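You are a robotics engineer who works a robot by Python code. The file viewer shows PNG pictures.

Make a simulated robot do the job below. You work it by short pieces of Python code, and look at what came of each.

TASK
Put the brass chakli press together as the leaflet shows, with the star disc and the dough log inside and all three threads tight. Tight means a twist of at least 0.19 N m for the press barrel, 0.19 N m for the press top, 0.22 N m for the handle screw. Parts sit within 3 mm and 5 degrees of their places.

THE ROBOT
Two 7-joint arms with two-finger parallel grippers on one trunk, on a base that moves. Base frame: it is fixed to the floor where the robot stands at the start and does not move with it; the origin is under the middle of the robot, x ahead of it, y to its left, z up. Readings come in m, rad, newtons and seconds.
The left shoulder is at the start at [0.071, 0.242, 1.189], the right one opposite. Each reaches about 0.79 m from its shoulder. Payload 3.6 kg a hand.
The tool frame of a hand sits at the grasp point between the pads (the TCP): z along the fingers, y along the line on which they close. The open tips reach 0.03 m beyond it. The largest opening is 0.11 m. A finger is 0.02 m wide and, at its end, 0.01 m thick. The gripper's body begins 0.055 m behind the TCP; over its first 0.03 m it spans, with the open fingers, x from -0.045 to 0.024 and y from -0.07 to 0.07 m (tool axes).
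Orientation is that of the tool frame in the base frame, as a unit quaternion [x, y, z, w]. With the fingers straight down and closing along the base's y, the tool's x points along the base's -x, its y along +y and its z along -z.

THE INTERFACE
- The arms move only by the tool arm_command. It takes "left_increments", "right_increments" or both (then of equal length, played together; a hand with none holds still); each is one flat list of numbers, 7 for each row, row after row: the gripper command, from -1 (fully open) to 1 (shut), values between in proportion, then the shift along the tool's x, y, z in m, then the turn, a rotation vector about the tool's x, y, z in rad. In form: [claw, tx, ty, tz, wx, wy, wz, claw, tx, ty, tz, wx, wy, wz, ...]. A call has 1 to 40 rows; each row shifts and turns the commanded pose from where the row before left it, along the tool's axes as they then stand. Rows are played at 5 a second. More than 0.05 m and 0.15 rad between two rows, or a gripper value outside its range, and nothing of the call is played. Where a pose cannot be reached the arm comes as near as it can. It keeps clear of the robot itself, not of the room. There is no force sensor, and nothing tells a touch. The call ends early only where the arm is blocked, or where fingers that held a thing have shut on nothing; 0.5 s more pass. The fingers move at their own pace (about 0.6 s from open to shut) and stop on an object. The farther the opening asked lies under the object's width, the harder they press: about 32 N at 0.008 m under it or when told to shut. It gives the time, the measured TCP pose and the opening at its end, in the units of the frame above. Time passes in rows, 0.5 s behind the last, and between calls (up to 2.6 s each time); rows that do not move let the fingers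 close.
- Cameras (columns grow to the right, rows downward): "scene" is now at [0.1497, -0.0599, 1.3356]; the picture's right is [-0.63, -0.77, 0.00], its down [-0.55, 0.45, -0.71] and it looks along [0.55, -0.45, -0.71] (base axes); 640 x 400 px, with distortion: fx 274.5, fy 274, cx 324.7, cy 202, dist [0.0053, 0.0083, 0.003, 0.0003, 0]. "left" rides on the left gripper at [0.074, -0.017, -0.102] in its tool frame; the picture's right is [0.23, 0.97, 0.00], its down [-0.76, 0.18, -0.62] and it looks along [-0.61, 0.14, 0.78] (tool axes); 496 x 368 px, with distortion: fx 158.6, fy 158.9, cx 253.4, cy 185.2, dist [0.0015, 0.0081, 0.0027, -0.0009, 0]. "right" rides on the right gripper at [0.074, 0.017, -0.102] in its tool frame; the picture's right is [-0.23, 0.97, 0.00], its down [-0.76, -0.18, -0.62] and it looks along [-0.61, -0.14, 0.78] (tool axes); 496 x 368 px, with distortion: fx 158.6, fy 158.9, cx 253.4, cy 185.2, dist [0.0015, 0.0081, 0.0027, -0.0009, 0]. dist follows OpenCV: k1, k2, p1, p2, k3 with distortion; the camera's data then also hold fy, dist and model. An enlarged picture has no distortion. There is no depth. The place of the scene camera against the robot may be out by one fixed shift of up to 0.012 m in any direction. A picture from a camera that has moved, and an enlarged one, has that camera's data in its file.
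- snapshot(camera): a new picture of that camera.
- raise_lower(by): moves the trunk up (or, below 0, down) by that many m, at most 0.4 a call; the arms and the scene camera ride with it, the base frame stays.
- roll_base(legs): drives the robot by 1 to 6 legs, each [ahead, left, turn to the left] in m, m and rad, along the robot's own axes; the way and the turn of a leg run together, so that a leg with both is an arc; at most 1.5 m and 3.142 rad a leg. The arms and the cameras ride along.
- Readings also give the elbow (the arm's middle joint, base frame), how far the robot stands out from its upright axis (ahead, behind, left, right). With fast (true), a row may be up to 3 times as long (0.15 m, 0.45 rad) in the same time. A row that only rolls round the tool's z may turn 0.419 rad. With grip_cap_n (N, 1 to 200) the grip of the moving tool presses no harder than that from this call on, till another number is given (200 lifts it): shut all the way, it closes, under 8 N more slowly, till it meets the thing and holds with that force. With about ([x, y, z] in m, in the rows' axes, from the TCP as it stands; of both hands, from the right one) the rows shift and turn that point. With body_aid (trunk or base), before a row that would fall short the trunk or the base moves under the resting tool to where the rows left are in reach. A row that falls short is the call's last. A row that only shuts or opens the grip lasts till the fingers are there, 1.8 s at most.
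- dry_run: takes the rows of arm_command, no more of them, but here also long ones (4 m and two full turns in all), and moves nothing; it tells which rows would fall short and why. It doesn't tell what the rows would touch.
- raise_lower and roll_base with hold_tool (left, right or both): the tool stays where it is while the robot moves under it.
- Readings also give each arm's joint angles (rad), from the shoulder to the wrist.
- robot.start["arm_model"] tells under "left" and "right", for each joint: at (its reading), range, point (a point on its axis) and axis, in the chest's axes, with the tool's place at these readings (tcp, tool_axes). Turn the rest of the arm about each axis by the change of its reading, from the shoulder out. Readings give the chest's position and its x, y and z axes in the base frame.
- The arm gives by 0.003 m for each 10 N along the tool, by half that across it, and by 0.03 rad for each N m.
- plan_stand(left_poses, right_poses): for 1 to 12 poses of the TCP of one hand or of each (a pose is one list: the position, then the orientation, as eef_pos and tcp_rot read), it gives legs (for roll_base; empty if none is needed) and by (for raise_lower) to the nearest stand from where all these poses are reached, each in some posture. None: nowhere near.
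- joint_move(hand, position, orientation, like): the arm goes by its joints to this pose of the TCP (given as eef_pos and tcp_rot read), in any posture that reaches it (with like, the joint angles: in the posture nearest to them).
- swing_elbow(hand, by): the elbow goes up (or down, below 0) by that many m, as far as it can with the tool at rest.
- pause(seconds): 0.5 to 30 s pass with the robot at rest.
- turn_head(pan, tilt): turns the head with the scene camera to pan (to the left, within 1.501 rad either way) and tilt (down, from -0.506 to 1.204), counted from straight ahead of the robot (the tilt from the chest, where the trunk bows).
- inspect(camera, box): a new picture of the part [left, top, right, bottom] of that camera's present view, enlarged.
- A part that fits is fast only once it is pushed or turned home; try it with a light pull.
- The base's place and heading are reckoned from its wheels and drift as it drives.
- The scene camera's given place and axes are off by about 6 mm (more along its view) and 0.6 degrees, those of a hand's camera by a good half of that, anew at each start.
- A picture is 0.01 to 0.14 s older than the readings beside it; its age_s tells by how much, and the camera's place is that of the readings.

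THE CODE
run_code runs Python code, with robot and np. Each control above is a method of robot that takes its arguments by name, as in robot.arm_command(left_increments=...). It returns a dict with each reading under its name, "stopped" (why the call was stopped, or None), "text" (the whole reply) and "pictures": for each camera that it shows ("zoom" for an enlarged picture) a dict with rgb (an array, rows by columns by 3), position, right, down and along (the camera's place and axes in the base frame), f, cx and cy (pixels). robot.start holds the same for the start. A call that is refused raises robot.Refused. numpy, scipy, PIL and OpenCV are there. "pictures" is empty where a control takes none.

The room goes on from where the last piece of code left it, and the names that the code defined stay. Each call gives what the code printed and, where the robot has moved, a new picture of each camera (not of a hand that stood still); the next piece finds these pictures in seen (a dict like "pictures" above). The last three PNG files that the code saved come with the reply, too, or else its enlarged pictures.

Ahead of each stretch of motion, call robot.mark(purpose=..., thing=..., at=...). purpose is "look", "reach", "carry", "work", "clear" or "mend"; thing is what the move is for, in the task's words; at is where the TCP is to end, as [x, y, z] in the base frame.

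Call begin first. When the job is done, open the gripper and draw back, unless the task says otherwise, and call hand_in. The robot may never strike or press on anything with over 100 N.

Request:
begin()

```text
The code runs in /workdir/runs/start0.
clock: 0.0
left_eef_pos: [0.4065, -0.0654, 1.0912]
left_tcp_rot: [-0.001, 1.0, 0.0, 0.0]
left_finger_gap: 0.1103
left_joint angles: [2.014, 0.031, -1.602, 1.583, -1.871, 1.876, -2.196]
left_elbow: [0.3694, 0.2196, 1.2784]
right_eef_pos: [0.2796, -0.3843, 1.0698]
right_tcp_rot: [-0.001, 1.0, 0.0, -0.001]
right_finger_gap: 0.1098
right_joint angles: [0.496, 2.227, -0.391, 2.442, -1.503, 1.347, -2.995]
right_elbow: [0.0328, -0.4966, 1.3703]
trunk travel left (down, up): [-0.305, 0.458]
robot x, y, heading: [-0.0036, 0.0002, 0.004]
stands out: [0.466, 0.27, 0.299, 0.574]
chest position: [0.0529, -0.0, 1.1916]
chest axes: [[0.9896, 0.0, -0.1435], [0.0, 1.0, 0.0002], [0.1435, -0.0002, 0.9896]]
head pan, tilt: [-0.688, 0.784]
at 0 s; pictures: scene, right, left
```

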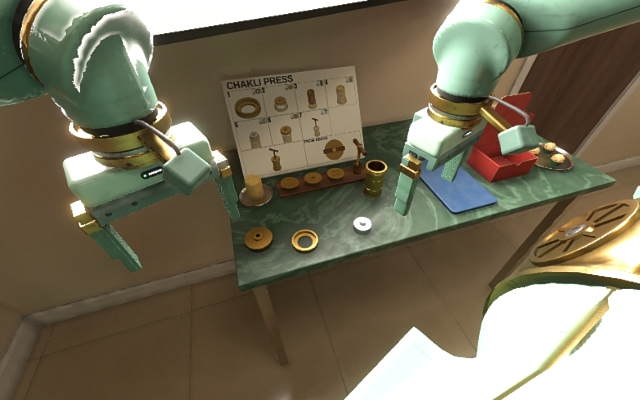

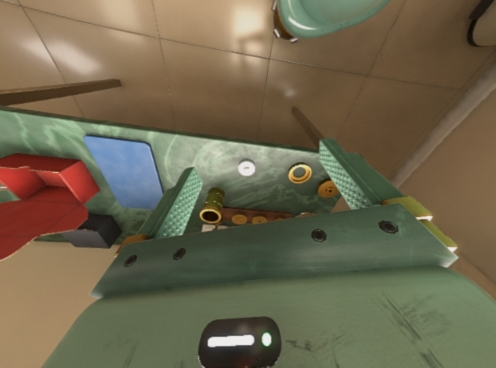

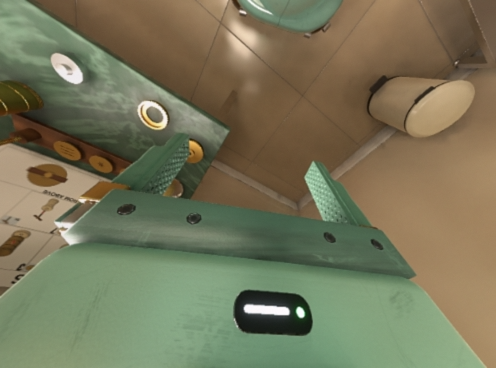

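```python
from PIL import Image
import cv2, json
print(robot.start.keys())
print(robot.start['arm_model'])
def save(p,name):
    Image.fromarray(p['rgb']).save(name)
Z={}
for n,b in dict(leaf=[215,60,375,180],parts=[230,150,400,265]).items():
    r=robot.inspect(camera='scene',box=b)
    p=r['pictures']['zoom']; Z[n]=p
    print({k:v for k,v in p.items() if k!='rgb'},p['rgb'].shape)
    save(p,n+'.png')
```

```text
dict_keys(['stopped', 'text', 'clock', 'left_eef_pos', 'left_tcp_rot', 'left_finger_gap', 'left_joint angles', 'left_elbow', 'right_eef_pos', 'right_tcp_rot', 'right_finger_gap', 'right_joint angles', 'right_elbow', 'trunk travel left (down, up)', 'robot x, y, heading', 'stands out', 'chest position', 'chest axes', 'head pan, tilt', 'pictures', 'arm_model'])
{'left': {'at': [2.01376, 0.03159, -1.60274, 1.58336, -1.87029, 1.87588, -2.19632], 'range': [[-1.15192, 2.96706], [-0.40143, 2.56563], [-2.56563, 2.56563], [0.03491, 2.51327], [-2.86234, 2.86234], [-2.86234, 2.86234], [-3.00197, 3.00197]], 'point': [[0.0195, 0.1739, 0.0002], [0.0195, 0.242, 0.0002], [0.104, 0.2449, 0.0403], [0.3024, 0.2227, 0.1335], [0.3316, 0.1312, 0.1441], [0.3376, -0.0645, 0.1401], [0.3455, -0.0646, 0.0857]], 'axis': [[0.0, -1.0, 0.0002], [-0.4289, 0.0002, 0.9033], [-0.9029, -0.0317, -0.4287], [0.4278, 0.0316, -0.9033], [-0.0308, 0.9993, 0.0204], [0.6227, 0.5075, 0.5955], [-0.1435, 0.0004, 0.9897]], 'slides': [False, False, False, False, False, False, False], 'tcp': [0.3649, -0.0646, -0.0479], 'tool_axes': [[-0.9897, -0.0005, -0.1435], [-0.0005, 1.0, -0.0005], [0.1435, -0.0004, -0.9897]]}, 'right': {'at': [0.4948, 2.22634, -0.39165, 2.44206, -1.50203, 1.34757, -2.99498], 'range': [[-1.15192, 2.96706], [-0.40143, 2.56563], [-2.56563, 2.56563], [0.03491, 2.51327], [-2.86234, 2.86234], [-2.86234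, 2.86234], [-3.00197, 3.00197]], 'point': [[0.0195, -0.1734, 0.0002], [0.0195, -0.2415, 0.0003], [-0.0077, -0.3156, 0.0505], [-0.043, -0.4955, 0.1727], [0.0501, -0.4735, 0.1591], [0.2142, -0.3841, 0.1005], [0.2221, -0.3841, 0.046]], 'axis': [[0.0, -1.0, 0.0002], [-0.8799, -0.0001, -0.4752], [-0.2897, -0.7926, 0.5365], [-0.0123, 0.5636, 0.826], [0.8378, 0.4567, -0.2991], [-0.0532, 0.8566, -0.5133], [0.1435, -0.0002, -0.9896]], 'slides': [False, False, False, False, False, False, False], 'tcp': [0.2414, -0.3841, -0.0876], 'tool_axes': [[-0.9896, 0.0001, -0.1435], [0.0002, 1.0, -0.0002], [0.1435, -0.0002, -0.9896]]}}
{'position': array([ 0.1497, -0.0599,  1.3356]), 'right': array([-6.341e-01, -7.733e-01,  1.000e-04]), 'down': array([-0.5461,  0.4476, -0.7081]), 'along': array([ 0.5475, -0.4491, -0.7061]), 'f': 903.6, 'cx': 417.7, 'cy': 469.3, 'age_s': 0.036} (397, 640, 3)
{'position': array([ 0.1497, -0.0599,  1.3356]), 'right': array([-6.341e-01, -7.733e-01,  1.000e-04]), 'down': array([-0.5461,  0.4476, -0.7081]), 'along': array([ 0.5475, -0.4491, -0.7061]), 'f': 945.9, 'cx': 353.3, 'cy': 179.8, 'age_s': 0.036} (397, 640, 3)
at 0 s; pictures: leaf.png, parts.png
```

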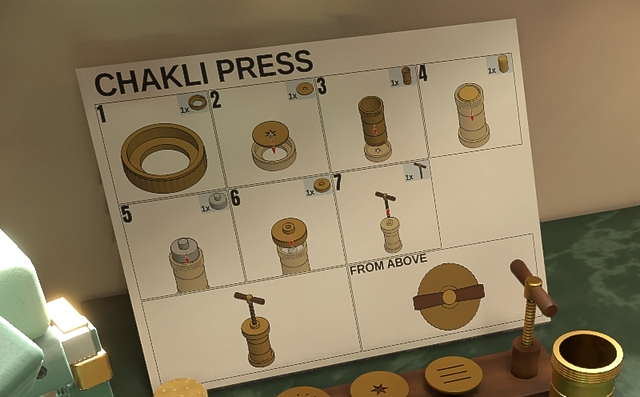

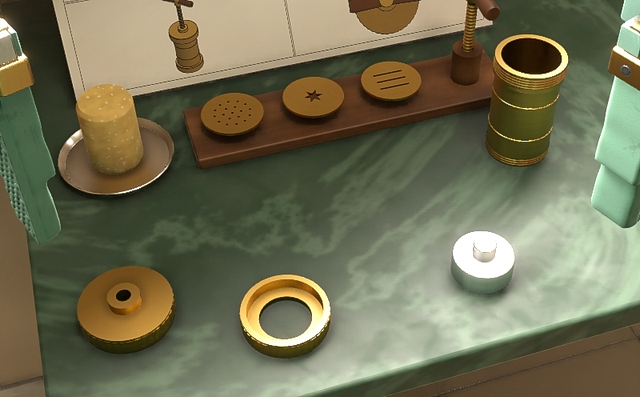

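```python
def zoom(cam,b,name=None):
    r=robot.inspect(camera=cam,box=b)
    p=r['pictures']['zoom']
    if name:
        Z[name]=p; save(p,name+'.png')
    return p
zoom('scene',[222,80,302,130],'l1');zoom('scene',[285,70,365,120],'l2');zoom('scene',[228,110,308,160],'l3')
```

```text
at 0 s; pictures: l1.png, l2.png, l3.png
```

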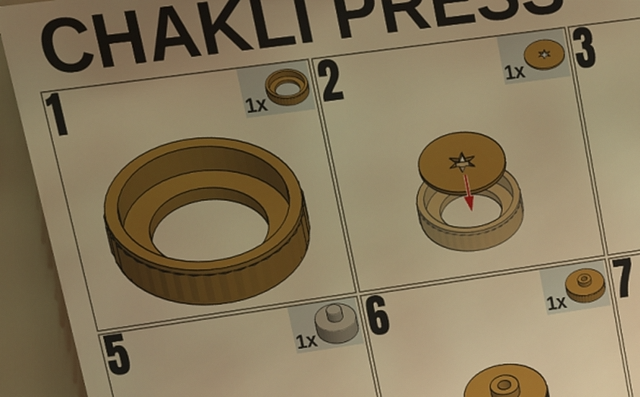

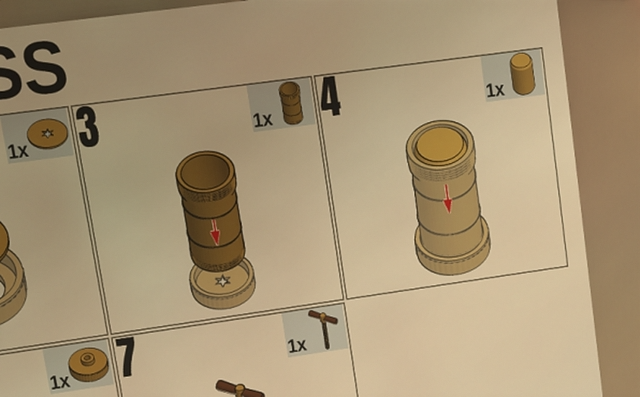

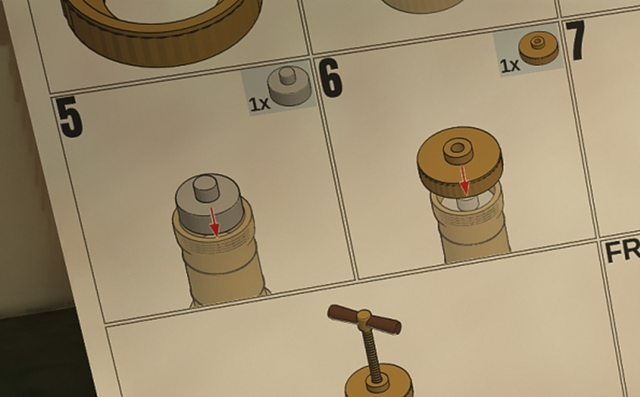

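```python
zoom('scene',[290,105,370,165],'l4');zoom('scene',[235,215,325,260],'p1');zoom('scene',[335,130,400,200],'p2')
print({k:(v['f'],v['rgb'].shape) for k,v in Z.items()})
```

```text
{'leaf': (903.6, (397, 640, 3)), 'parts': (945.9, (397, 640, 3)), 'l1': (2163.7, (397, 640, 3)), 'l2': (2163.7, (397, 640, 3)), 'l3': (2167.2, (397, 640, 3)), 'l4': (1806.0, (397, 640, 3)), 'p1': (1952.6, (397, 640, 3)), 'p2': (1549.8, (397, 640, 3))}
at 0 s; pictures: l4.png, p1.png, p2.png
```

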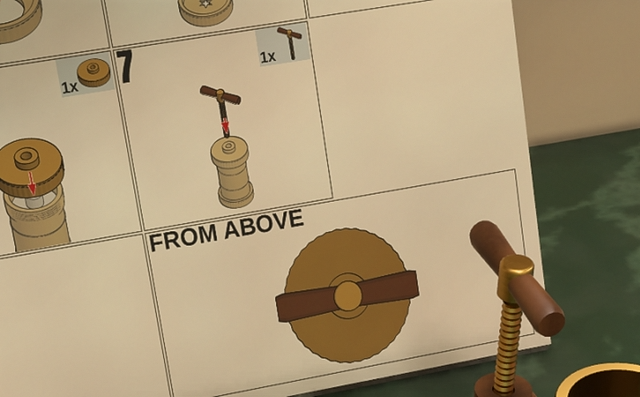

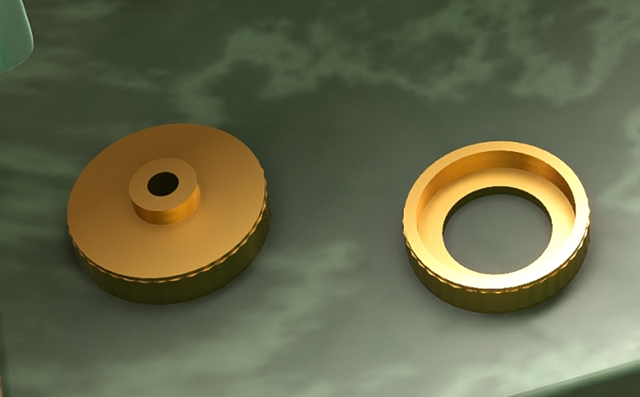

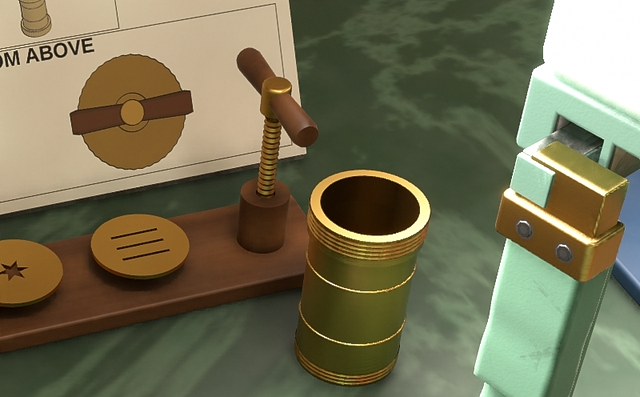

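```python
S0=robot.start['pictures']
for c in S0: print(c,{k:v for k,v in S0[c].items() if k!='rgb'})
zoom('right',[225,145,345,215],'r1');zoom('left',[40,45,210,170],'lf1');zoom('scene',[232,160,352,215],'p3')
for k in ['r1','lf1','p3']: print({kk:v for kk,v in Z[k].items() if kk!='rgb'},Z[k]['rgb'].shape)
```

```text
scene {'position': array([ 0.1497, -0.0599,  1.3356]), 'right': array([-6.341e-01, -7.733e-01,  1.000e-04]), 'down': array([-0.5461,  0.4476, -0.7081]), 'along': array([ 0.5475, -0.4491, -0.7061]), 'f': 274.5, 'cx': 324.7, 'cy': 202.0, 'fy': 274.0, 'dist': array([0.0053, 0.0083, 0.003 , 0.0003, 0.    ]), 'model': 'radial', 'age_s': 0.036}
right {'position': array([ 0.2061, -0.3689,  1.1714]), 'right': array([ 2.274e-01,  9.738e-01, -3.000e-04]), 'down': array([ 0.7619, -0.1777,  0.6228]), 'along': array([ 0.6065, -0.1418, -0.7823]), 'f': 158.6, 'cx': 253.4, 'cy': 185.2, 'fy': 158.9, 'dist': array([ 0.0015,  0.0081,  0.0027, -0.0009,  0.    ]), 'model': 'radial', 'age_s': 0.056}
left {'position': array([ 0.3335, -0.082 ,  1.194 ]), 'right': array([-2.276e-01,  9.737e-01, -2.000e-04]), 'down': array([0.7622, 0.1783, 0.6223]), 'along': array([ 0.606 ,  0.1416, -0.7827]), 'f': 158.6, 'cx': 253.4, 'cy': 185.2, 'fy': 158.9, 'dist': array([ 0.0015,  0.0081,  0.0027, -0.0009,  0.    ]), 'model': 'radial', 'age_s': 0.055}
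{'position': array([ 0.2061, -0.3689,  1.1714]), 'right': array([ 2.274e-01,  9.738e-01, -3.000e-04]), 'down': array([ 0.7619, -0.1777,  0.6228]), 'along': array([ 0.6065, -0.1418, -0.7823]), 'f': 654.8, 'cx': 117.2, 'cy': 206.2, 'age_s': 0.056} (369, 496, 3)
{'position': array([ 0.3335, -0.082 ,  1.194 ]), 'right': array([-2.276e-01,  9.737e-01, -2.000e-04]), 'down': array([0.7622, 0.1783, 0.6223]), 'along': array([ 0.606 ,  0.1416, -0.7827]), 'f': 469.2, 'cx': 618.4, 'cy': 413.7, 'age_s': 0.055} (369, 496, 3)
{'position': array([ 0.1497, -0.0599,  1.3356]), 'right': array([-6.341e-01, -7.733e-01,  1.000e-04]), 'down': array([-0.5461,  0.4476, -0.7081]), 'along': array([ 0.5475, -0.4491, -0.7061]), 'f': 1463.4, 'cx': 494.4, 'cy': 276.1, 'age_s': 0.036} (397, 640, 3)
at 0 s; pictures: r1.png, lf1.png, p3.png
```

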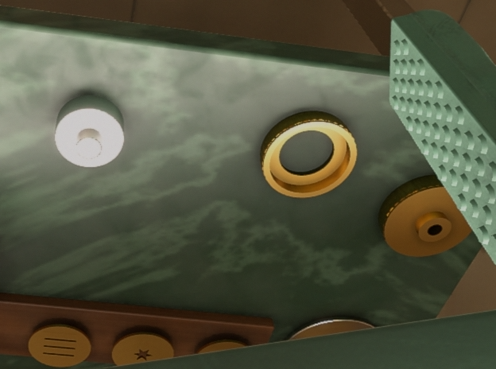

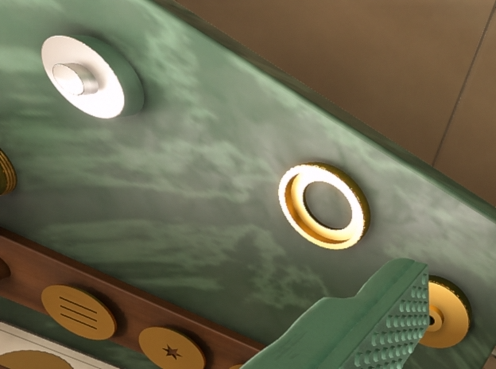

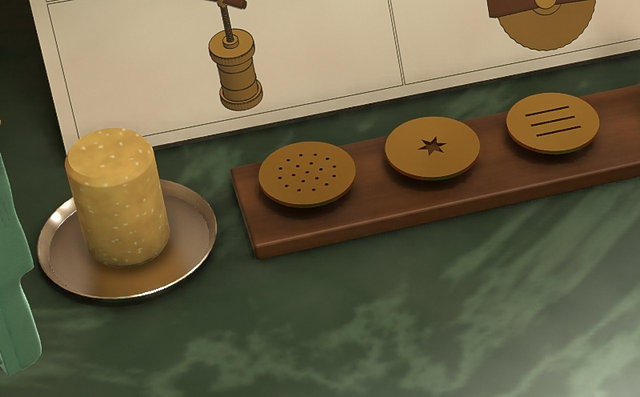

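```python
from scipy.spatial.transform import Rotation as Rot
from scipy.optimize import least_squares
np.set_printoptions(precision=4,suppress=True,linewidth=160)
def camR(p):
    M=np.array([p['right'],p['down'],p['along']]).T
    U,_,Vt=np.linalg.svd(M); return U@Vt
def ray(p,uv):
    u,v=uv
    if 'dist' in p:
        K=np.array([[p['f'],0,p['cx']],[0,p.get('fy',p['f']),p['cy']],[0,0,1]])
        x,y=cv2.undistortPoints(np.array([[[u,v]]],float),K,np.array(p['dist']))[0,0]
    else:
        x,y=(u-p['cx'])/p['f'],(v-p['cy'])/p['f']
    d=camR(p)@np.array([x,y,1.]); return np.array(p['position']),d/np.linalg.norm(d)
def proj(p,X):
    X=np.atleast_2d(X); c=(X-np.array(p['position']))@camR(p)
    x=c[:,0]/c[:,2];y=c[:,1]/c[:,2]
    if 'dist' in p:
        k1,k2,p1,p2,k3=p['dist']; r2=x*x+y*y; k=1+k1*r2+k2*r2*r2+k3*r2**3
        x,y=x*k+2*p1*x*y+p2*(r2+2*x*x),y*k+p1*(r2+2*y*y)+2*p2*x*y
    return np.c_[p['f']*x+p['cx'],p.get('fy',p['f'])*y+p['cy']]
def tri(obs):
    A=np.zeros((3,3));b=np.zeros(3);rs=[]
    for p,uv in obs:
        o,d=ray(p,uv);M=np.eye(3)-np.outer(d,d);A+=M;b+=M@o;rs.append((o,M))
    X=np.linalg.solve(A,b)
    return X,[round(float(np.linalg.norm(M@(X-o))),4) for o,M in rs]
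def onz(p,uv,z):
    o,d=ray(p,uv); return o+d*(z-o[2])/d[2]
print('star',tri([(Z['p3'],(432,146.5)),(Z['r1'],(142.5,354.5)),(Z['lf1'],(172,352))]))
print('slot',tri([(Z['p3'],(552.5,121.5)),(Z['r1'],(59,346.5)),(Z['lf1'],(77,313))]))
print('tophole',tri([(Z['p1'],(163,184)),(Z['r1'],(435,229.5))]))
print('ring',tri([(Z['p1'],(496.5,214.5)),(Z['r1'],(309.5,159.5)),(Z['lf1'],(321,207))]))
print('piston',tri([(Z['parts'],(485,244)),(Z['r1'],(89,148)),(Z['lf1'],(66,77))]))
```

```text
star (array([ 0.671 , -0.4514,  0.7935]), [0.0082, 0.0027, 0.0057])
slot (array([ 0.6431, -0.5205,  0.7946]), [0.0092, 0.0036, 0.0059])
tophole (array([ 0.5893, -0.203 ,  0.7832]), [0.0025, 0.0025])
ring (array([ 0.4985, -0.2929,  0.7844]), [0.0086, 0.0032, 0.0058])
piston (array([ 0.4421, -0.4395,  0.8017]), [0.0094, 0.0043, 0.0056])
at 0 s; pictures: none, as the robot has not moved
```

```python
print('star',tri([(Z['r1'],(142.5,354.5)),(Z['lf1'],(172,352))]))
print('slot',tri([(Z['r1'],(59,346.5)),(Z['lf1'],(77,313))]))
print('ring',tri([(Z['r1'],(309.5,159.5)),(Z['lf1'],(321,207))]))
print('piston',tri([(Z['r1'],(89,148)),(Z['lf1'],(66,77))]))
s=S0['scene']
zt=0.765
for n,uv in dict(c1=(239,286),c2=(615,181),e=(400,240),back=(412,120),leg=(283,362)).items(): print(n,onz(s,uv,zt if n!='leg' else 0))
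print('leg2',onz(s,(493,288),0))
for n,uv in dict(e1=(0,111),e2=(320,151)).items(): print(n,onz(S0['right'],uv,zt))
for n,uv in dict(e1=(30,0),e2=(229,130)).items(): print(n,onz(S0['left'],uv,zt))
P=Z['parts']
for n,uv in dict(dough=(117,157),top=(127,320),ring=(287,324),piston=(482,268),barrel=(518,143),stand=(465,75)).items(): print(n,onz(P,uv,zt))
print('leaf',onz(s,(243,178),zt),onz(s,(365,156),zt))
# sizes
def sz(p,a,b,z): return np.linalg.norm(onz(p,a,z)-onz(p,b,z))
print('ring',sz(Z['p1'],(403,220),(590,212),0.783),'top',sz(Z['p1'],(67,210),(267,190),0.783),'disc',sz(Z['p3'],(385,150),(480,145),0.79))
print(robot.start['text'])
```

```text
star (array([ 0.6651, -0.453 ,  0.7975]), [0.0002, 0.0002])
slot (array([ 0.6377, -0.5224,  0.7982]), [0.0004, 0.0004])
ring (array([ 0.4936, -0.2958,  0.7867]), [0.0004, 0.0004])
piston (array([ 0.4379, -0.4424,  0.8034]), [0.0005, 0.0005])
c1 [ 0.5075 -0.1043  0.765 ]
c2 [ 0.0887 -1.1911  0.765 ]
e [ 0.3615 -0.485   0.765 ]
back [ 0.7387 -1.0184  0.765 ]
leg [ 0.541  -0.1472  0.    ]
leg2 [ 0.1379 -1.1866 -0.    ]
e1 [ 0.1755 -0.9567  0.765 ]
e2 [ 0.4443 -0.2332  0.765 ]
e1 [ 0.3538 -0.4724  0.765 ]
e2 [ 0.4947 -0.1122  0.765 ]
dough [ 0.7451 -0.2807  0.765 ]
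top [ 0.5846 -0.199   0.765 ]
ring [ 0.5063 -0.2888  0.765 ]
piston [ 0.4529 -0.4387  0.765 ]
barrel [ 0.5351 -0.5654  0.765 ]
stand [ 0.6344 -0.5963  0.765 ]
leaf [ 0.8447 -0.2887  0.765 ] [ 0.6806 -0.68    0.765 ]
ring 0.06573870474236788 top 0.06996004523912659 disc 0.05505852152252521
clock: 0.0
left_eef_pos: [0.4065, -0.0654, 1.0912]
left_tcp_rot: [-0.001, 1.0, 0.0, 0.0]
left_finger_gap: 0.1103
left_joint angles: [2.014, 0.031, -1.602, 1.583, -1.871, 1.876, -2.196]
left_elbow: [0.3694, 0.2196, 1.2784]
right_eef_pos: [0.2796, -0.3843, 1.0698]
right_tcp_rot: [-0.001, 1.0, 0.0, -0.001]
right_finger_gap: 0.1098
right_joint angles: [0.496, 2.227, -0.391, 2.442, -1.503, 1.347, -2.995]
right_elbow: [0.0328, -0.4966, 1.3703]
trunk travel left (down, up): [-0.305, 0.458]
robot x, y, heading: [-0.0036, 0.0002, 0.004]
stands out: [0.466, 0.27, 0.299, 0.574]
chest position: [0.0529, -0.0, 1.1916]
chest axes: [[0.9896, 0.0, -0.1435], [0.0, 1.0, 0.0002], [0.1435, -0.0002, 0.9896]]
head pan, tilt: [-0.688, 0.784]
at 0 s; pictures: none, as the robot has not moved
```

```python
AM=robot.start['arm_model']
def fk(h,q,pts=False):
    m=AM[h];R=np.eye(3);t=np.zeros(3);P=[]
    for i in range(7):
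        a=np.array(m['axis'][i]);a=a/np.linalg.norm(a);p=np.array(m['point'][i])
        P.append(R@p+t)
        Ri=Rot.from_rotvec(a*(q[i]-m['at'][i])).as_matrix()
        t=t+R@(p-Ri@p);R=R@Ri
    T=R@np.array(m['tcp'])+t; A=R@np.array(m['tool_axes']).T
    return (T,A,np.array(P)) if pts else (T,A)
st=robot.start
C=np.array(st['chest axes']).T;c0=np.array(st['chest position'])
for h in ['left','right']:
    T,A,P=fk(h,st[h+'_joint angles'],True);print(h,C@T+c0,Rot.from_matrix(C@A).as_quat());print(P@C.T+c0)
def Rdown(psi):
    # fingers down; psi=0: camera toward -x, closing along y
    return Rot.from_euler('z',psi).as_matrix()@np.diag([-1.,1,-1])
def Rside(head,tilt):
    z=np.array([np.cos(head)*np.cos(tilt),np.sin(head)*np.cos(tilt),-np.sin(tilt)])
    x=np.array([np.cos(head)*np.sin(tilt),np.sin(head)*np.sin(tilt),np.cos(tilt)])
    return np.array([x,np.cross(z,x),z]).T
def pose(p,R): return [float(v) for v in p]+[float(v) for v in Rot.from_matrix(R).as_quat()]
H=-0.361
Rl=Rside(H,np.radians(15))
pl=np.array([0.494,-0.296,0.785])-0.02*Rl[:,2]
rp=[([0.665,-0.453,0.82],H),([0.494,-0.296,0.81],H),([0.527,-0.565,0.88],H),([0.735,-0.285,0.84],H),([0.438,-0.442,0.82],H),([0.575,-0.205,0.805],H),([0.61,-0.59,0.9],H),([0.494,-0.296,1.03],H)]
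r=robot.plan_stand(left_poses=[pose(pl,Rl)],right_poses=[pose(p,Rdown(a)) for p,a in rp]);print(r['text'])
# base outline
for uv in [(280,20),(300,37),(330,37),(370,20),(390,0)]: print(onz(S0['right'],uv,0.15))
for uv in [(240,5),(270,27),(300,32),(325,22),(340,0)]: print(onz(S0['left'],uv,0.15))
for z in [0.3,0.6,0.9,1.1]: print(z,onz(S0['scene'],(414,327),z))
zoom('scene',[40,100,260,290],'g1');zoom('scene',[380,70,560,230],'g2');zoom('scene',[320,190,640,400],'g3')
```

```text
left [ 0.4071 -0.0649  1.0921] [-0.0002  1.     -0.0004  0.0005]
[[ 0.0722  0.1739  1.189 ]
 [ 0.0722  0.242   1.189 ]
 [ 0.1616  0.2448  1.2166]
 [ 0.3713  0.2225  1.2805]
 [ 0.4016  0.131   1.2868]
 [ 0.4069 -0.0647  1.2821]
 [ 0.407  -0.0648  1.2271]]
right [ 0.2796 -0.3843  1.0707] [-0.0003  1.     -0.0007  0.0013]
[[ 0.0722 -0.1734  1.189 ]
 [ 0.0722 -0.2415  1.1891]
 [ 0.0524 -0.3156  1.2426]
 [ 0.0349 -0.4954  1.3687]
 [ 0.1251 -0.4734  1.342 ]
 [ 0.2792 -0.384   1.2607]
 [ 0.2793 -0.3841  1.2056]]
legs: [[0.15, -0.15, 0.0]]
by: 0.0
[ 0.1022 -0.2217  0.15  ]
[ 0.1784 -0.1367  0.15  ]
[0.2113 0.0002 0.15  ]
[0.1977 0.1674 0.15  ]
[0.1578 0.2323 0.15  ]
[ 0.1687 -0.1804  0.15  ]
[ 0.2026 -0.0323  0.15  ]
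[0.1864 0.1111 0.15  ]
[0.131  0.2097 0.15  ]
[0.0592 0.2389 0.15  ]
0.3 [ 0.2456 -0.5607  0.3   ]
0.6 [ 0.2178 -0.4156  0.6   ]
0.9 [ 0.19   -0.2706  0.9   ]
1.1 [ 0.1715 -0.1738  1.1   ]
at 0 s; pictures: scene, g1.png, g2.png, g3.png
```

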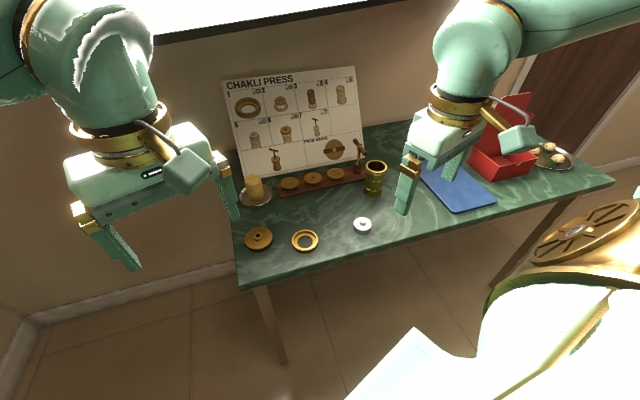

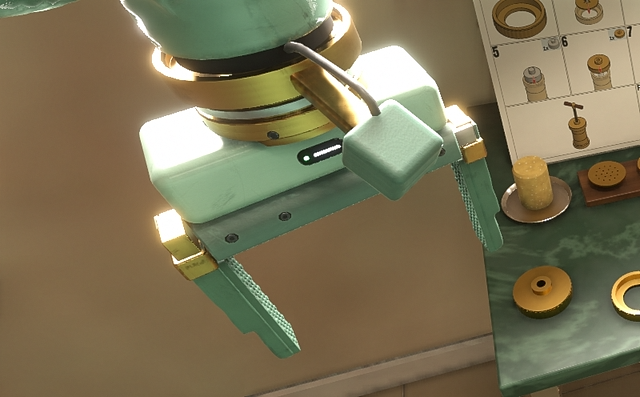

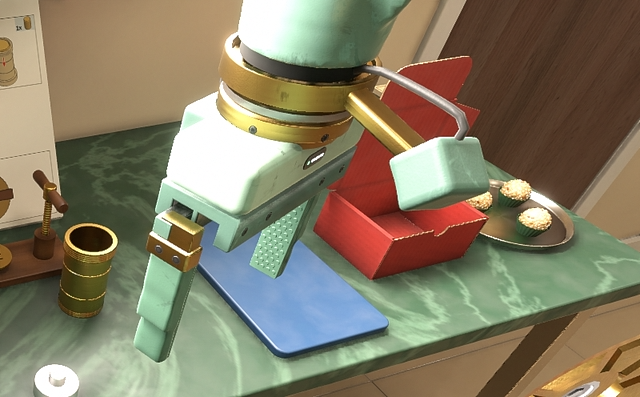

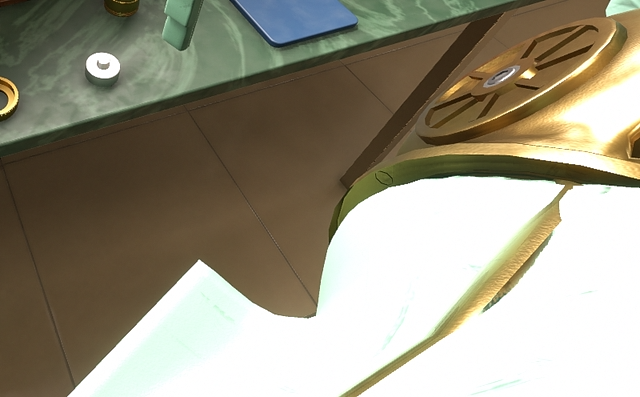

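```python
def ik(h,T,A,q0,w=0.002):
    lo=np.array(AM[h]['range'])[:,0]+0.02;hi=np.array(AM[h]['range'])[:,1]-0.02
    q0=np.clip(q0,lo+1e-4,hi-1e-4)
    def f(q):
        t,a=fk(h,q);return np.r_[t-T,0.2*Rot.from_matrix(A.T@a).as_rotvec(),w*(q-q0)]
    s=least_squares(f,q0,bounds=(lo,hi),max_nfev=60);return s.x,np.linalg.norm(s.fun[:6])
def tochest(stand,p,R):
    Rb=Rot.from_euler('z',stand[2]).as_matrix();cp=Rb@np.array([0.0565,0,1.1916])+np.array([stand[0],stand[1],0]);Cc=Rb@C
    return Cc.T@(np.array(p)-cp),Cc.T@R,Cc,cp
n_=np.array([np.cos(H),np.sin(H),0]);t_=np.array([-np.sin(H),np.cos(H),0])
names=['star','ring','barrel','dough','piston','top','handle','ringhi']
for stand in [(0.15,-0.15,0),(0.12,-0.2,-0.1),(0.1,-0.15,-0.2),(0.1,-0.1,-0.36),(0.14,-0.22,0),(0.17,-0.25,0.15)]:
    print('STAND',stand,'u',np.dot(stand[:2],n_[:2]))
    for hd,tl in [(H,12),(-0.9,25)]:
        Rl=Rside(hd,np.radians(tl));pl=np.array([0.494,-0.296,0.785])-0.02*Rl[:,2]
        q=np.array(st['left_joint angles']);T0,A0=fk('left',q)
        T,A,Cc,cp=tochest(stand,pl,Rl);rv=Rot.from_matrix(A0.T@A).as_rotvec()
        for s_ in np.linspace(0.2,1,5): q,e=ik('left',T0+(T-T0)*s_,A0@Rot.from_rotvec(rv*s_).as_matrix(),q)
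        Pp=fk('left',q,True)[2]@C.T+np.array([0.0565,0,1.1916])
        print(' L',hd,tl,q.round(2),round(e,4),'elbow',Pp[3].round(2),'wrist',Pp[5].round(2))
    out=[]
    for nm,(p,a) in zip(names,rp):
        T,A,Cc,cp=tochest(stand,p,Rdown(a));w=T-0.19*A[:,2];out.append((nm,round(np.linalg.norm(w-np.array(AM['right']['point'][1])),3)))
    print(' R',out)
for q4 in [0.035,0.3,0.5,0.8,1.2,2.0,2.5]:
    q=np.array(st['right_joint angles']);q[3]=q4;P=fk('right',q,True)[2];print(q4,np.linalg.norm(P[5]-P[1]))
```

```text
STAND (0.15, -0.15, 0) u 0.19331310530410237
 L -0.361 12 [-0.38 -0.38 -0.66  1.47 -2.31 -0.37 -1.19] 0.0001 elbow [-0.05  0.11  0.93] wrist [ 0.15 -0.07  0.83]
 L -0.9 25 [-0.35 -0.38 -0.46  1.77 -2.84  0.72 -1.35] 0.0057 elbow [-0.04  0.11  0.93] wrist [0.22 0.01 0.87]
 R [('star', np.float64(0.478)), ('ring', np.float64(0.342)), ('barrel', np.float64(0.367)), ('dough', np.float64(0.544)), ('piston', np.float64(0.282)), ('top', np.float64(0.441)), ('handle', np.float64(0.444)), ('ringhi', np.float64(0.286))]
STAND (0.12, -0.2, -0.1) u 0.18290728054773656
 L -0.361 12 [-0.42 -0.36 -0.47  1.65 -2.51 -0.2  -1.05] 0.0001 elbow [-0.06  0.12  0.93] wrist [ 0.18 -0.01  0.83]
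 L -0.9 25 [-0.29 -0.24 -0.36  1.91 -2.84  0.79 -1.19] 0.0003 elbow [-0.03  0.16  0.91] wrist [0.25 0.08 0.87]
 R [('star', np.float64(0.525)), ('ring', np.float64(0.404)), ('barrel', np.float64(0.393)), ('dough', np.float64(0.608)), ('piston', np.float64(0.321)), ('top', np.float64(0.509)), ('handle', np.float64(0.472)), ('ringhi', np.float64(0.358))]
STAND (0.1, -0.15, -0.2) u 0.1465359012263524
 L -0.361 12 [-0.29 -0.38 -0.51  1.53 -2.06 -0.38 -1.35] 0.0001 elbow [-0.02  0.11  0.92] wrist [ 0.21 -0.03  0.83]
 L -0.9 25 [-0.26 -0.38 -0.28  1.81 -2.84  0.73 -1.27] 0.005 elbow [-0.01  0.12  0.91] wrist [0.27 0.06 0.87]
 R [('star', np.float64(0.57)), ('ring', np.float64(0.427)), ('barrel', np.float64(0.449)), ('dough', np.float64(0.64)), ('piston', np.float64(0.362)), ('top', np.float64(0.527)), ('handle', np.float64(0.528)), ('ringhi', np.float64(0.384))]
STAND (0.1, -0.1, -0.36) u 0.12887540353606824
 L -0.361 12 [-0.2  -0.38 -0.53  1.46 -1.86 -0.62 -1.35] 0.0001 elbow [0.   0.11 0.91] wrist [ 0.23 -0.04  0.83]
 L -0.9 25 [-0.24 -0.38 -0.26  1.78 -2.84  0.57 -1.12] 0.0124 elbow [-0.01  0.12  0.91] wrist [0.27 0.06 0.86]
 R [('star', np.float64(0.614)), ('ring', np.float64(0.453)), ('barrel', np.float64(0.504)), ('dough', np.float64(0.672)), ('piston', np.float64(0.405)), ('top', np.float64(0.547)), ('handle', np.float64(0.584)), ('ringhi', np.float64(0.413))]
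STAND (0.14, -0.22, 0) u 0.20868236125495024
 L -0.361 12 [-0.45 -0.29 -0.54  1.68 -2.48 -0.17 -1.07] 0.0001 elbow [-0.07  0.14  0.93] wrist [ 0.16 -0.    0.83]
 L -0.9 25 [-0.27 -0.11 -0.48  1.92 -2.84  0.76 -1.08] 0.0002 elbow [-0.03  0.2   0.9 ] wrist [0.24 0.07 0.87]
 R [('star', np.float64(0.484)), ('ring', np.float64(0.375)), ('barrel', np.float64(0.349)), ('dough', np.float64(0.571)), ('piston', np.float64(0.286)), ('top', np.float64(0.482)), ('handle', np.float64(0.426)), ('ringhi', np.float64(0.325))]
STAND (0.17, -0.25, 0.15) u 0.24734498231577068
 L -0.361 12 [-0.6  -0.38 -0.44  1.73 -1.35  0.27 -2.59] 0.0004 elbow [-0.1   0.11  0.96] wrist [0.13 0.01 0.83]
 L -0.9 25 [-0.19  0.1  -0.69  1.95 -2.84  0.71 -0.87] 0.0001 elbow [-0.    0.26  0.89] wrist [0.22 0.07 0.87]
 R [('star', np.float64(0.424)), ('ring', np.float64(0.338)), ('barrel', np.float64(0.287)), ('dough', np.float64(0.518)), ('piston', np.float64(0.241)), ('top', np.float64(0.445)), ('handle', np.float64(0.361)), ('ringhi', np.float64(0.281))]
0.035 0.6008156112283836
0.3 0.6018740472390263
0.5 0.595691428402835
0.8 0.5753116905752886
1.2 0.5282005660153064
2.0 0.3737228676639057
2.5 0.24553898375711752
at 0 s; pictures: none, as the robot has not moved
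```

```python
def zat(cam,X,w,name=None,P=None):
    if P is None: P=robot.snapshot(camera=cam)['pictures'][cam]
    Hh,W=P['rgb'].shape[:2]
    u,v=proj(P,X)[0];h=w*Hh/W
    l=int(round(np.clip(u-w/2,0,W-w)));t=int(round(np.clip(v-h/2,0,Hh-h)))
    return zoom(cam,[l,t,int(l+w),int(t+h)],name)
Ps=S0['scene']
for nm,X,w in [('ring',[0.5,-0.29,0.775],80),('top',[0.583,-0.2,0.775],80),('star',[0.668,-0.445,0.79],80),('dough',[0.745,-0.28,0.8],80),('piston',[0.452,-0.438,0.78],80),('barrel',[0.535,-0.565,0.815],90),('handle',[0.625,-0.59,0.84],90)]:
    zat('scene',X,w,'s0_'+nm,Ps)
```

```text
at 0 s; pictures: s0_piston.png, s0_barrel.png, s0_handle.png
```

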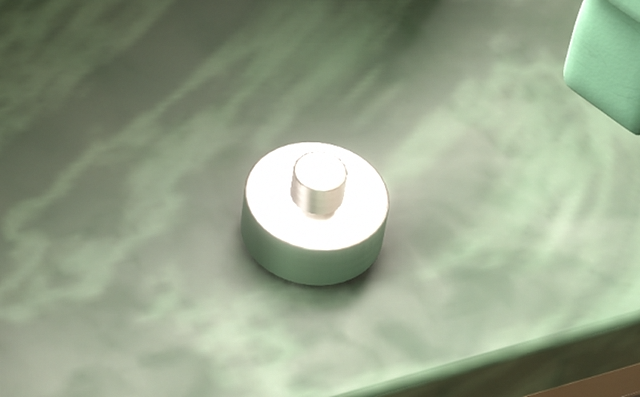

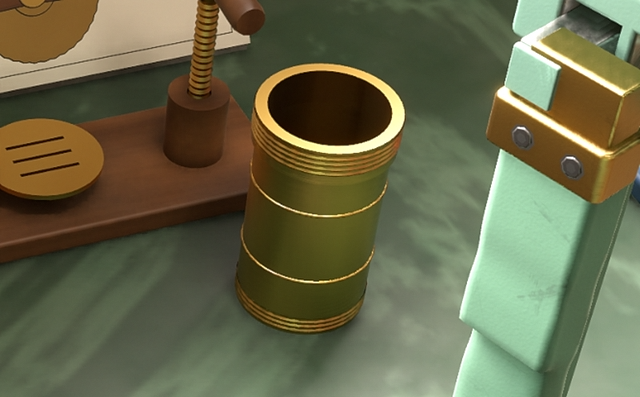

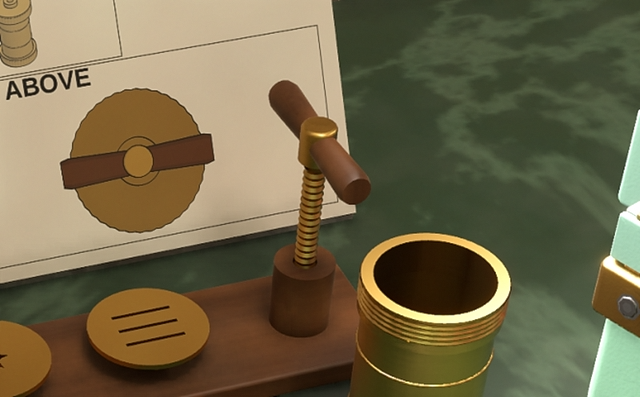

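```python
from scipy.ndimage import map_coordinates, gaussian_filter
def circ(c,r,a=None,R=None):
    if a is None: a=np.linspace(0,2*np.pi,120,endpoint=False)
    L=np.c_[r*np.cos(a),r*np.sin(a),0*a]
    if R is not None: L=L@R.T
    return np.array(c)+L
def arc(p,c,kind,half=75,n=90):
    d=np.array(p['position'])-c;a0=np.arctan2(d[1],d[0])
    if kind=='all': return np.linspace(0,2*np.pi,n*2,endpoint=False)
    if kind=='far': a0+=np.pi
    return a0+np.radians(np.linspace(-half,half,n))
def edges_uv(p,uv,nrm,w,thr=6):
    im=p.get('_f')
    if im is None: im=p['_f']=gaussian_filter(p['rgb'].astype(float),(0.6,0.6,0))
    s=np.arange(-w,w+0.01,0.25);Q=uv[:,None]+s[None,:,None]*nrm[:,None]
    V=np.stack([map_coordinates(im[...,k],[Q[...,1],Q[...,0]],order=1,mode='nearest') for k in range(3)],-1)
    G=np.linalg.norm(gaussian_filter(V,(0,2,0),order=(0,1,0),mode='nearest'),axis=-1)*4
    i=G.argmax(1);E=Q[np.arange(len(uv)),i];Hh,W=im.shape[:2]
    ok=(i>0)&(i<len(s)-1)&(G.max(1)>thr)&(E[:,0]>1)&(E[:,0]<W-2)&(E[:,1]>1)&(E[:,1]<Hh-2)
    return E[ok]
def edges(p,c,r,a,w=4,thr=6,R=None):
    uv=proj(p,circ(c,r,a,R));tg=proj(p,circ(c,r,a+1e-3,R))-uv;tg/=np.linalg.norm(tg,axis=1)[:,None]
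    return edges_uv(p,uv,np.c_[tg[:,1],-tg[:,0]],w,thr)
def rays(p,E):
    E=np.array(E,float)
    if 'dist' in p:
        K=np.array([[p['f'],0,p['cx']],[0,p.get('fy',p['f']),p['cy']],[0,0,1]]);xy=cv2.undistortPoints(E[:,None],K,np.array(p['dist']))[:,0]
    else: xy=(E-[p['cx'],p['cy']])/p['f']
    return np.c_[xy,np.ones(len(E))]@camR(p).T
def onzs(p,E,z):
    D=rays(p,E);o=np.array(p['position']);return o+D*((z-o[2])/D[:,2])[:,None]
def fit2(p,E,z,x0=None):
    X=onzs(p,E,z)[:,:2]
    if x0 is None: x0=np.r_[X.mean(0),np.linalg.norm(X-X.mean(0),axis=1).mean()]
    s=least_squares(lambda x:(np.linalg.norm(X-x[:2],axis=1)-x[2])*1e3,x0,loss='cauchy',f_scale=0.25,x_scale=1e-3)
    return np.r_[s.x[:2],z],s.x[2],np.median(np.abs(s.fun))
def fitc(p,pts,z,kind='all',w=3,half=75):
    c,r,_=fit2(p,pts,z)
    for ww in [w,w*0.7]:
        E=edges(p,c,r,arc(p,c,kind,half),ww);c,r,e=fit2(p,E,z,np.r_[c[:2],r])
    return c,r,e,E
def fitz(p,E,c,r=None):
    # height (and radius) of a coaxial circle
    f=lambda x:(np.linalg.norm(onzs(p,E,x[0])[:,:2]-c[:2],axis=1)-(r if r else x[1]))*1e3
    s=least_squares(f,[c[2],0.02] if r is None else [c[2]],x_scale=1e-3);return s.x
def draw(p,items,name,sc=2,pts=None,crop=None):
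    im=cv2.resize(p['rgb'],None,fx=sc,fy=sc,interpolation=cv2.INTER_CUBIC).copy()
    for X in items:
        for u in (proj(p,X)+0.5)*sc-0.5:
            if abs(u[0])<1e4 and abs(u[1])<1e4: cv2.circle(im,(int(round(u[0])),int(round(u[1]))),1,(0,255,255),-1)
    if pts is not None:
        for u in (np.array(pts)+0.5)*sc-0.5: cv2.circle(im,(int(round(u[0])),int(round(u[1]))),1,(255,0,0),-1)
    if crop: im=im[crop[1]*sc:crop[3]*sc,crop[0]*sc:crop[2]*sc]
    if name: Image.fromarray(im).save(name+'.png')
    return im
ZT=0.768
p=Z['s0_barrel']
c,r,e,E=fitc(p,[(255,103),(330,64),(405,112),(330,153)],ZT+0.1);print('barrel top',c,r,e)
c2,r2,e,E=fitc(p,[(268,103),(330,70),(392,112),(330,145)],ZT+0.1);print('barrel in',c2,r2,e)
print('bottom',fitz(p,[(238,296),(252,318),(298,333),(345,323),(362,306)],np.r_[c[:2],ZT]))
print('band',fitz(p,[(242,245),(262,270),(308,282),(350,275),(372,255)],np.r_[c[:2],ZT+0.03]))
print('thread low',fitz(p,[(253,140),(275,165),(325,177),(370,170),(398,145)],np.r_[c[:2],ZT+0.09]))
p=Z['s0_piston']
c,r,e,E=fitc(p,[(244,196),(316,142),(388,198),(316,250)],ZT+0.02);print('piston',c,r,e)
print('bottom',fitz(p,[(255,262),(313,285),(365,268)],np.r_[c[:2],ZT],r),'knob',fitz(p,[(293,172),(320,152),(346,172),(320,191)],np.r_[c[:2],ZT+0.03]))
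p=Z['p1']
c,r,e,E=fitc(p,[(405,218),(498,141),(588,212),(497,289)],ZT+0.018);print('ring',c,r,e)
c2,r2,e,E=fitc(p,[(416,218),(498,150),(576,212)],ZT+0.018,'far',half=100);print('ring in',c2,r2,e)
print('floor',fitz(p,[(450,181),(497,167),(545,178)],c,r2),'hole',fitz(p,[(443,232),(497,186),(552,228),(497,274)],c),'bot',fitz(p,[(440,297),(497,313),(550,298)],c-[0,0,.015],r))
c,r,e,E=fitc(p,[(68,212),(175,124),(266,190),(160,279)],ZT+0.018);print('top',c,r,e)
print('boss',fitz(p,[(129,187),(165,157),(197,182),(161,210)],c+[0,0,.01]),'hole',fitz(p,[(147,185),(164,171.5),(179,183),(162,196.5)],c+[0,0,.01]),'bot',fitz(p,[(110,293),(165,304),(225,283)],c-[0,0,.015],r))
p=Z['p3']
c,r,e,E=fitc(p,[(385,150),(432,116),(480,145),(432,177)],0.796);print('star',c,r,e)
c,r,e=fit2(p,[(66,162),(108,127),(152,150),(110,186)],ZT+0.07);print('dough',c,r,e,fitz(p,[(88,247),(125,265),(160,250),(169,232)],np.r_[c[:2],ZT]))
p=Z['s0_handle']
c,r,e=fit2(p,[(271,315),(298,335),(329,318),(285,332),(315,332)],ZT+0.012);print('stand',c,r,e,fitz(p,[(274,263),(304,246),(334,263),(304,281)],c+[0,0,.03]),'hub top',fitz(p,[(301,126),(319,116),(337,127),(319,137)],c+[0,0,.12]))
```

```text
barrel top [ 0.5311 -0.5582  0.868 ] 0.02909478103335965 0.07463039409657049
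barrel in [ 0.5311 -0.5582  0.868 ] 0.02419578633284053 0.08311325706245043
bottom [0.77   0.0272]
band [0.7994 0.0278]
thread low [0.8558 0.0292]
piston [ 0.4499 -0.4342  0.788 ] 0.023441082421445967 0.049014958949938556
bottom [0.7695] knob [0.7996 0.0086]
ring [ 0.5053 -0.2872  0.786 ] 0.0322797170936538 0.06061632009973089
ring in [ 0.5052 -0.2871  0.786 ] 0.027977223284693854 0.05036758545617567
floor [0.7763] hole [0.7761 0.0193] bot [0.7716]
top [ 0.5841 -0.201   0.786 ] 0.0342869738813853 0.05513167043896122
boss [0.7941 0.0118] hole [0.7937 0.0056] bot [0.7708]
star [ 0.6727 -0.4426  0.796 ] 0.027095885101193425 0.08622835161900891
dough [ 0.731  -0.2758  0.838 ] 0.022295577890645808 0.013714139322558438 [0.7815 0.0221]
stand [ 0.6214 -0.5812  0.78  ] 0.01250989339353393 0.10780283766695202 [0.8107 0.0131] hub top [1.3356 0.703 ]
at 0 s; pictures: none, as the robot has not moved
```

```python
LOG=[]
def show(r,keys=('stopped','clock','left_eef_pos','left_tcp_rot','left_finger_gap','left_joint angles','right_eef_pos','right_tcp_rot','right_finger_gap','right_joint angles','right_elbow','chest position')):
    for k in keys: print(k,r.get(k))
robot.mark(purpose='reach',thing='star disc',at=[0.418,-0.544,1.07])
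r=robot.roll_base(legs=[[0.138,-0.16,0.0]]);cur=r
print(r['text']);print(r['pictures'].keys())
LOG.append(r)
```

```text
clock: 2.1
left_eef_pos: [0.5458, -0.2285, 1.0914]
left_tcp_rot: [0.002, 1.0, 0.001, -0.002]
left_finger_gap: 0.1103
left_joint angles: [2.014, 0.031, -1.602, 1.583, -1.869, 1.876, -2.197]
left_elbow: [0.5093, 0.0603, 1.2788]
right_eef_pos: [0.4165, -0.5471, 1.0691]
right_tcp_rot: [0.002, 1.0, 0.001, 0.0]
right_finger_gap: 0.1098
right_joint angles: [0.494, 2.225, -0.393, 2.442, -1.501, 1.347, -2.997]
right_elbow: [0.1701, -0.6544, 1.3684]
trunk travel left (down, up): [-0.305, 0.458]
robot x, y, heading: [0.1422, -0.164, -0.002]
stands out: [0.467, 0.305, 0.298, 0.576]
chest position: [0.1917, -0.1616, 1.1911]
chest axes: [[0.9895, -0.0033, -0.1442], [0.0035, 1.0, 0.0013], [0.1442, -0.0018, 0.9895]]
head pan, tilt: [-0.688, 0.784]
dict_keys([])
at 2 s; pictures: scene, right, left
```

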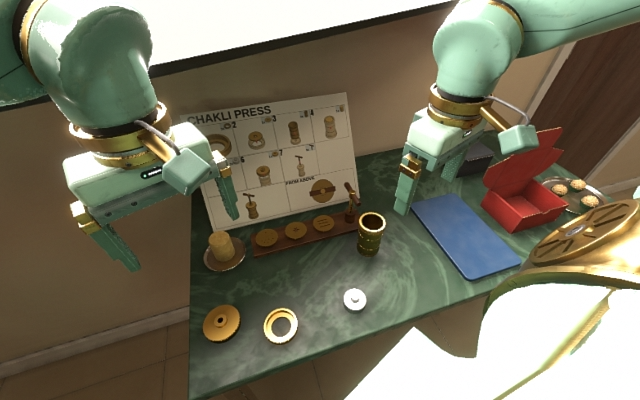

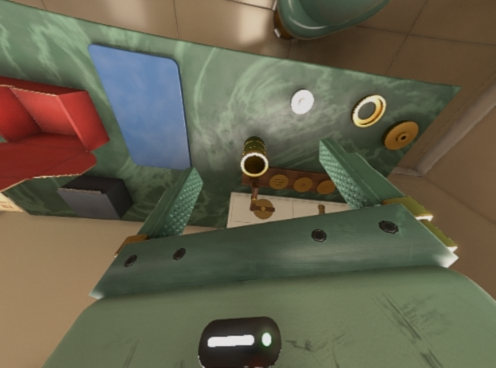

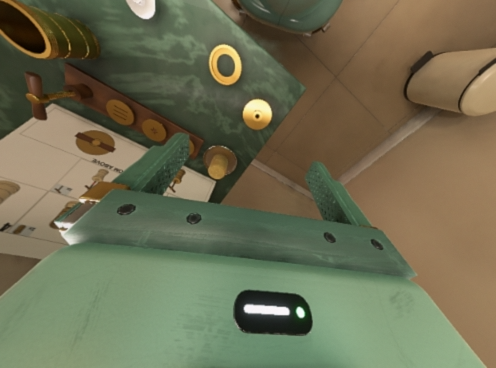

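```python
V={}
def snap(cam,tag):
    r=robot.snapshot(camera=cam);p=r['pictures'][cam];p['view']=(cam,tag)
    V[(cam,tag)]=dict(cam=cam,full=p,read={k:v for k,v in r.items() if k not in('pictures','text')},cur=cur);return p
def zv(cam,tag,X,w,nm):
    p=zat(cam,X,w,None,V[(cam,tag)]['full']);p['view']=(cam,tag);Z[f'{cam[0]}{tag}_{nm}']=p;return p
for c_ in ['scene','left','right']: snap(c_,1)
print(V[('right',1)]['read'])
G=dict(ring=[0.497,-0.295,0.78],top=[0.577,-0.207,0.78],star=[0.665,-0.452,0.795],dough=[0.725,-0.283,0.81],piston=[0.441,-0.441,0.785],barrel=[0.523,-0.565,0.83],handle=[0.613,-0.589,0.85])
for nm,X in G.items():
    zv('scene',1,np.array(X)+[0.008,0.008,0],100,nm);zv('right',1,X,82,nm);zv('left',1,X,82 if nm not in('barrel','handle') else 120,nm)
def mosaic(keys,name,cols=3,w=496):
    ims=[cv2.resize(Z[k]['rgb'] if isinstance(k,str) else k,(w,int(w*0.74))) for k in keys]
    while len(ims)%cols: ims.append(ims[0]*0)
    Image.fromarray(np.vstack([np.hstack(ims[i:i+cols]) for i in range(0,len(ims),cols)])).save(name+'.png')
for c_ in 'srl': mosaic([f'{c_}1_{n}' for n in G],'m'+c_)
for h in ['left','right']:
    p=V[(h,1)]['full'];Rt=Rot.from_quat(cur[h+'_tcp_rot']).as_matrix();print(Rt.T@(p['position']-np.array(cur[h+'_eef_pos'])),(Rt.T@camR(p)).T)
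    p=S0[h];Rt=Rot.from_quat(st[h+'_tcp_rot']).as_matrix();print(Rt.T@(p['position']-np.array(st[h+'_eef_pos'])),(Rt.T@camR(p)).T)
print(cur['right_tcp_rot'],cur['right_eef_pos'])
```

```text
{'stopped': None, 'taken': ''}
[ 0.074  -0.0163 -0.1014] [[ 0.2287  0.9735  0.0022]
 [-0.7597  0.1799 -0.6249]
 [-0.6088  0.1413  0.7807]]
[ 0.073  -0.0165 -0.1028] [[ 0.2257  0.9742  0.0002]
 [-0.7625  0.1768 -0.6223]
 [-0.6063  0.1403  0.7828]]
[ 0.0717  0.0164 -0.101 ] [[-0.2285  0.9735 -0.0005]
 [-0.7628 -0.1794 -0.6213]
 [-0.6049 -0.1416  0.7836]]
[ 0.0737  0.0155 -0.1015] [[-0.2293  0.9734 -0.0002]
 [-0.7603 -0.1792 -0.6244]
 [-0.6078 -0.143   0.7811]]
[0.002, 1.0, 0.001, 0.0] [0.4165, -0.5471, 1.0691]
at 2 s; pictures: ms.png, mr.png, ml.png
```

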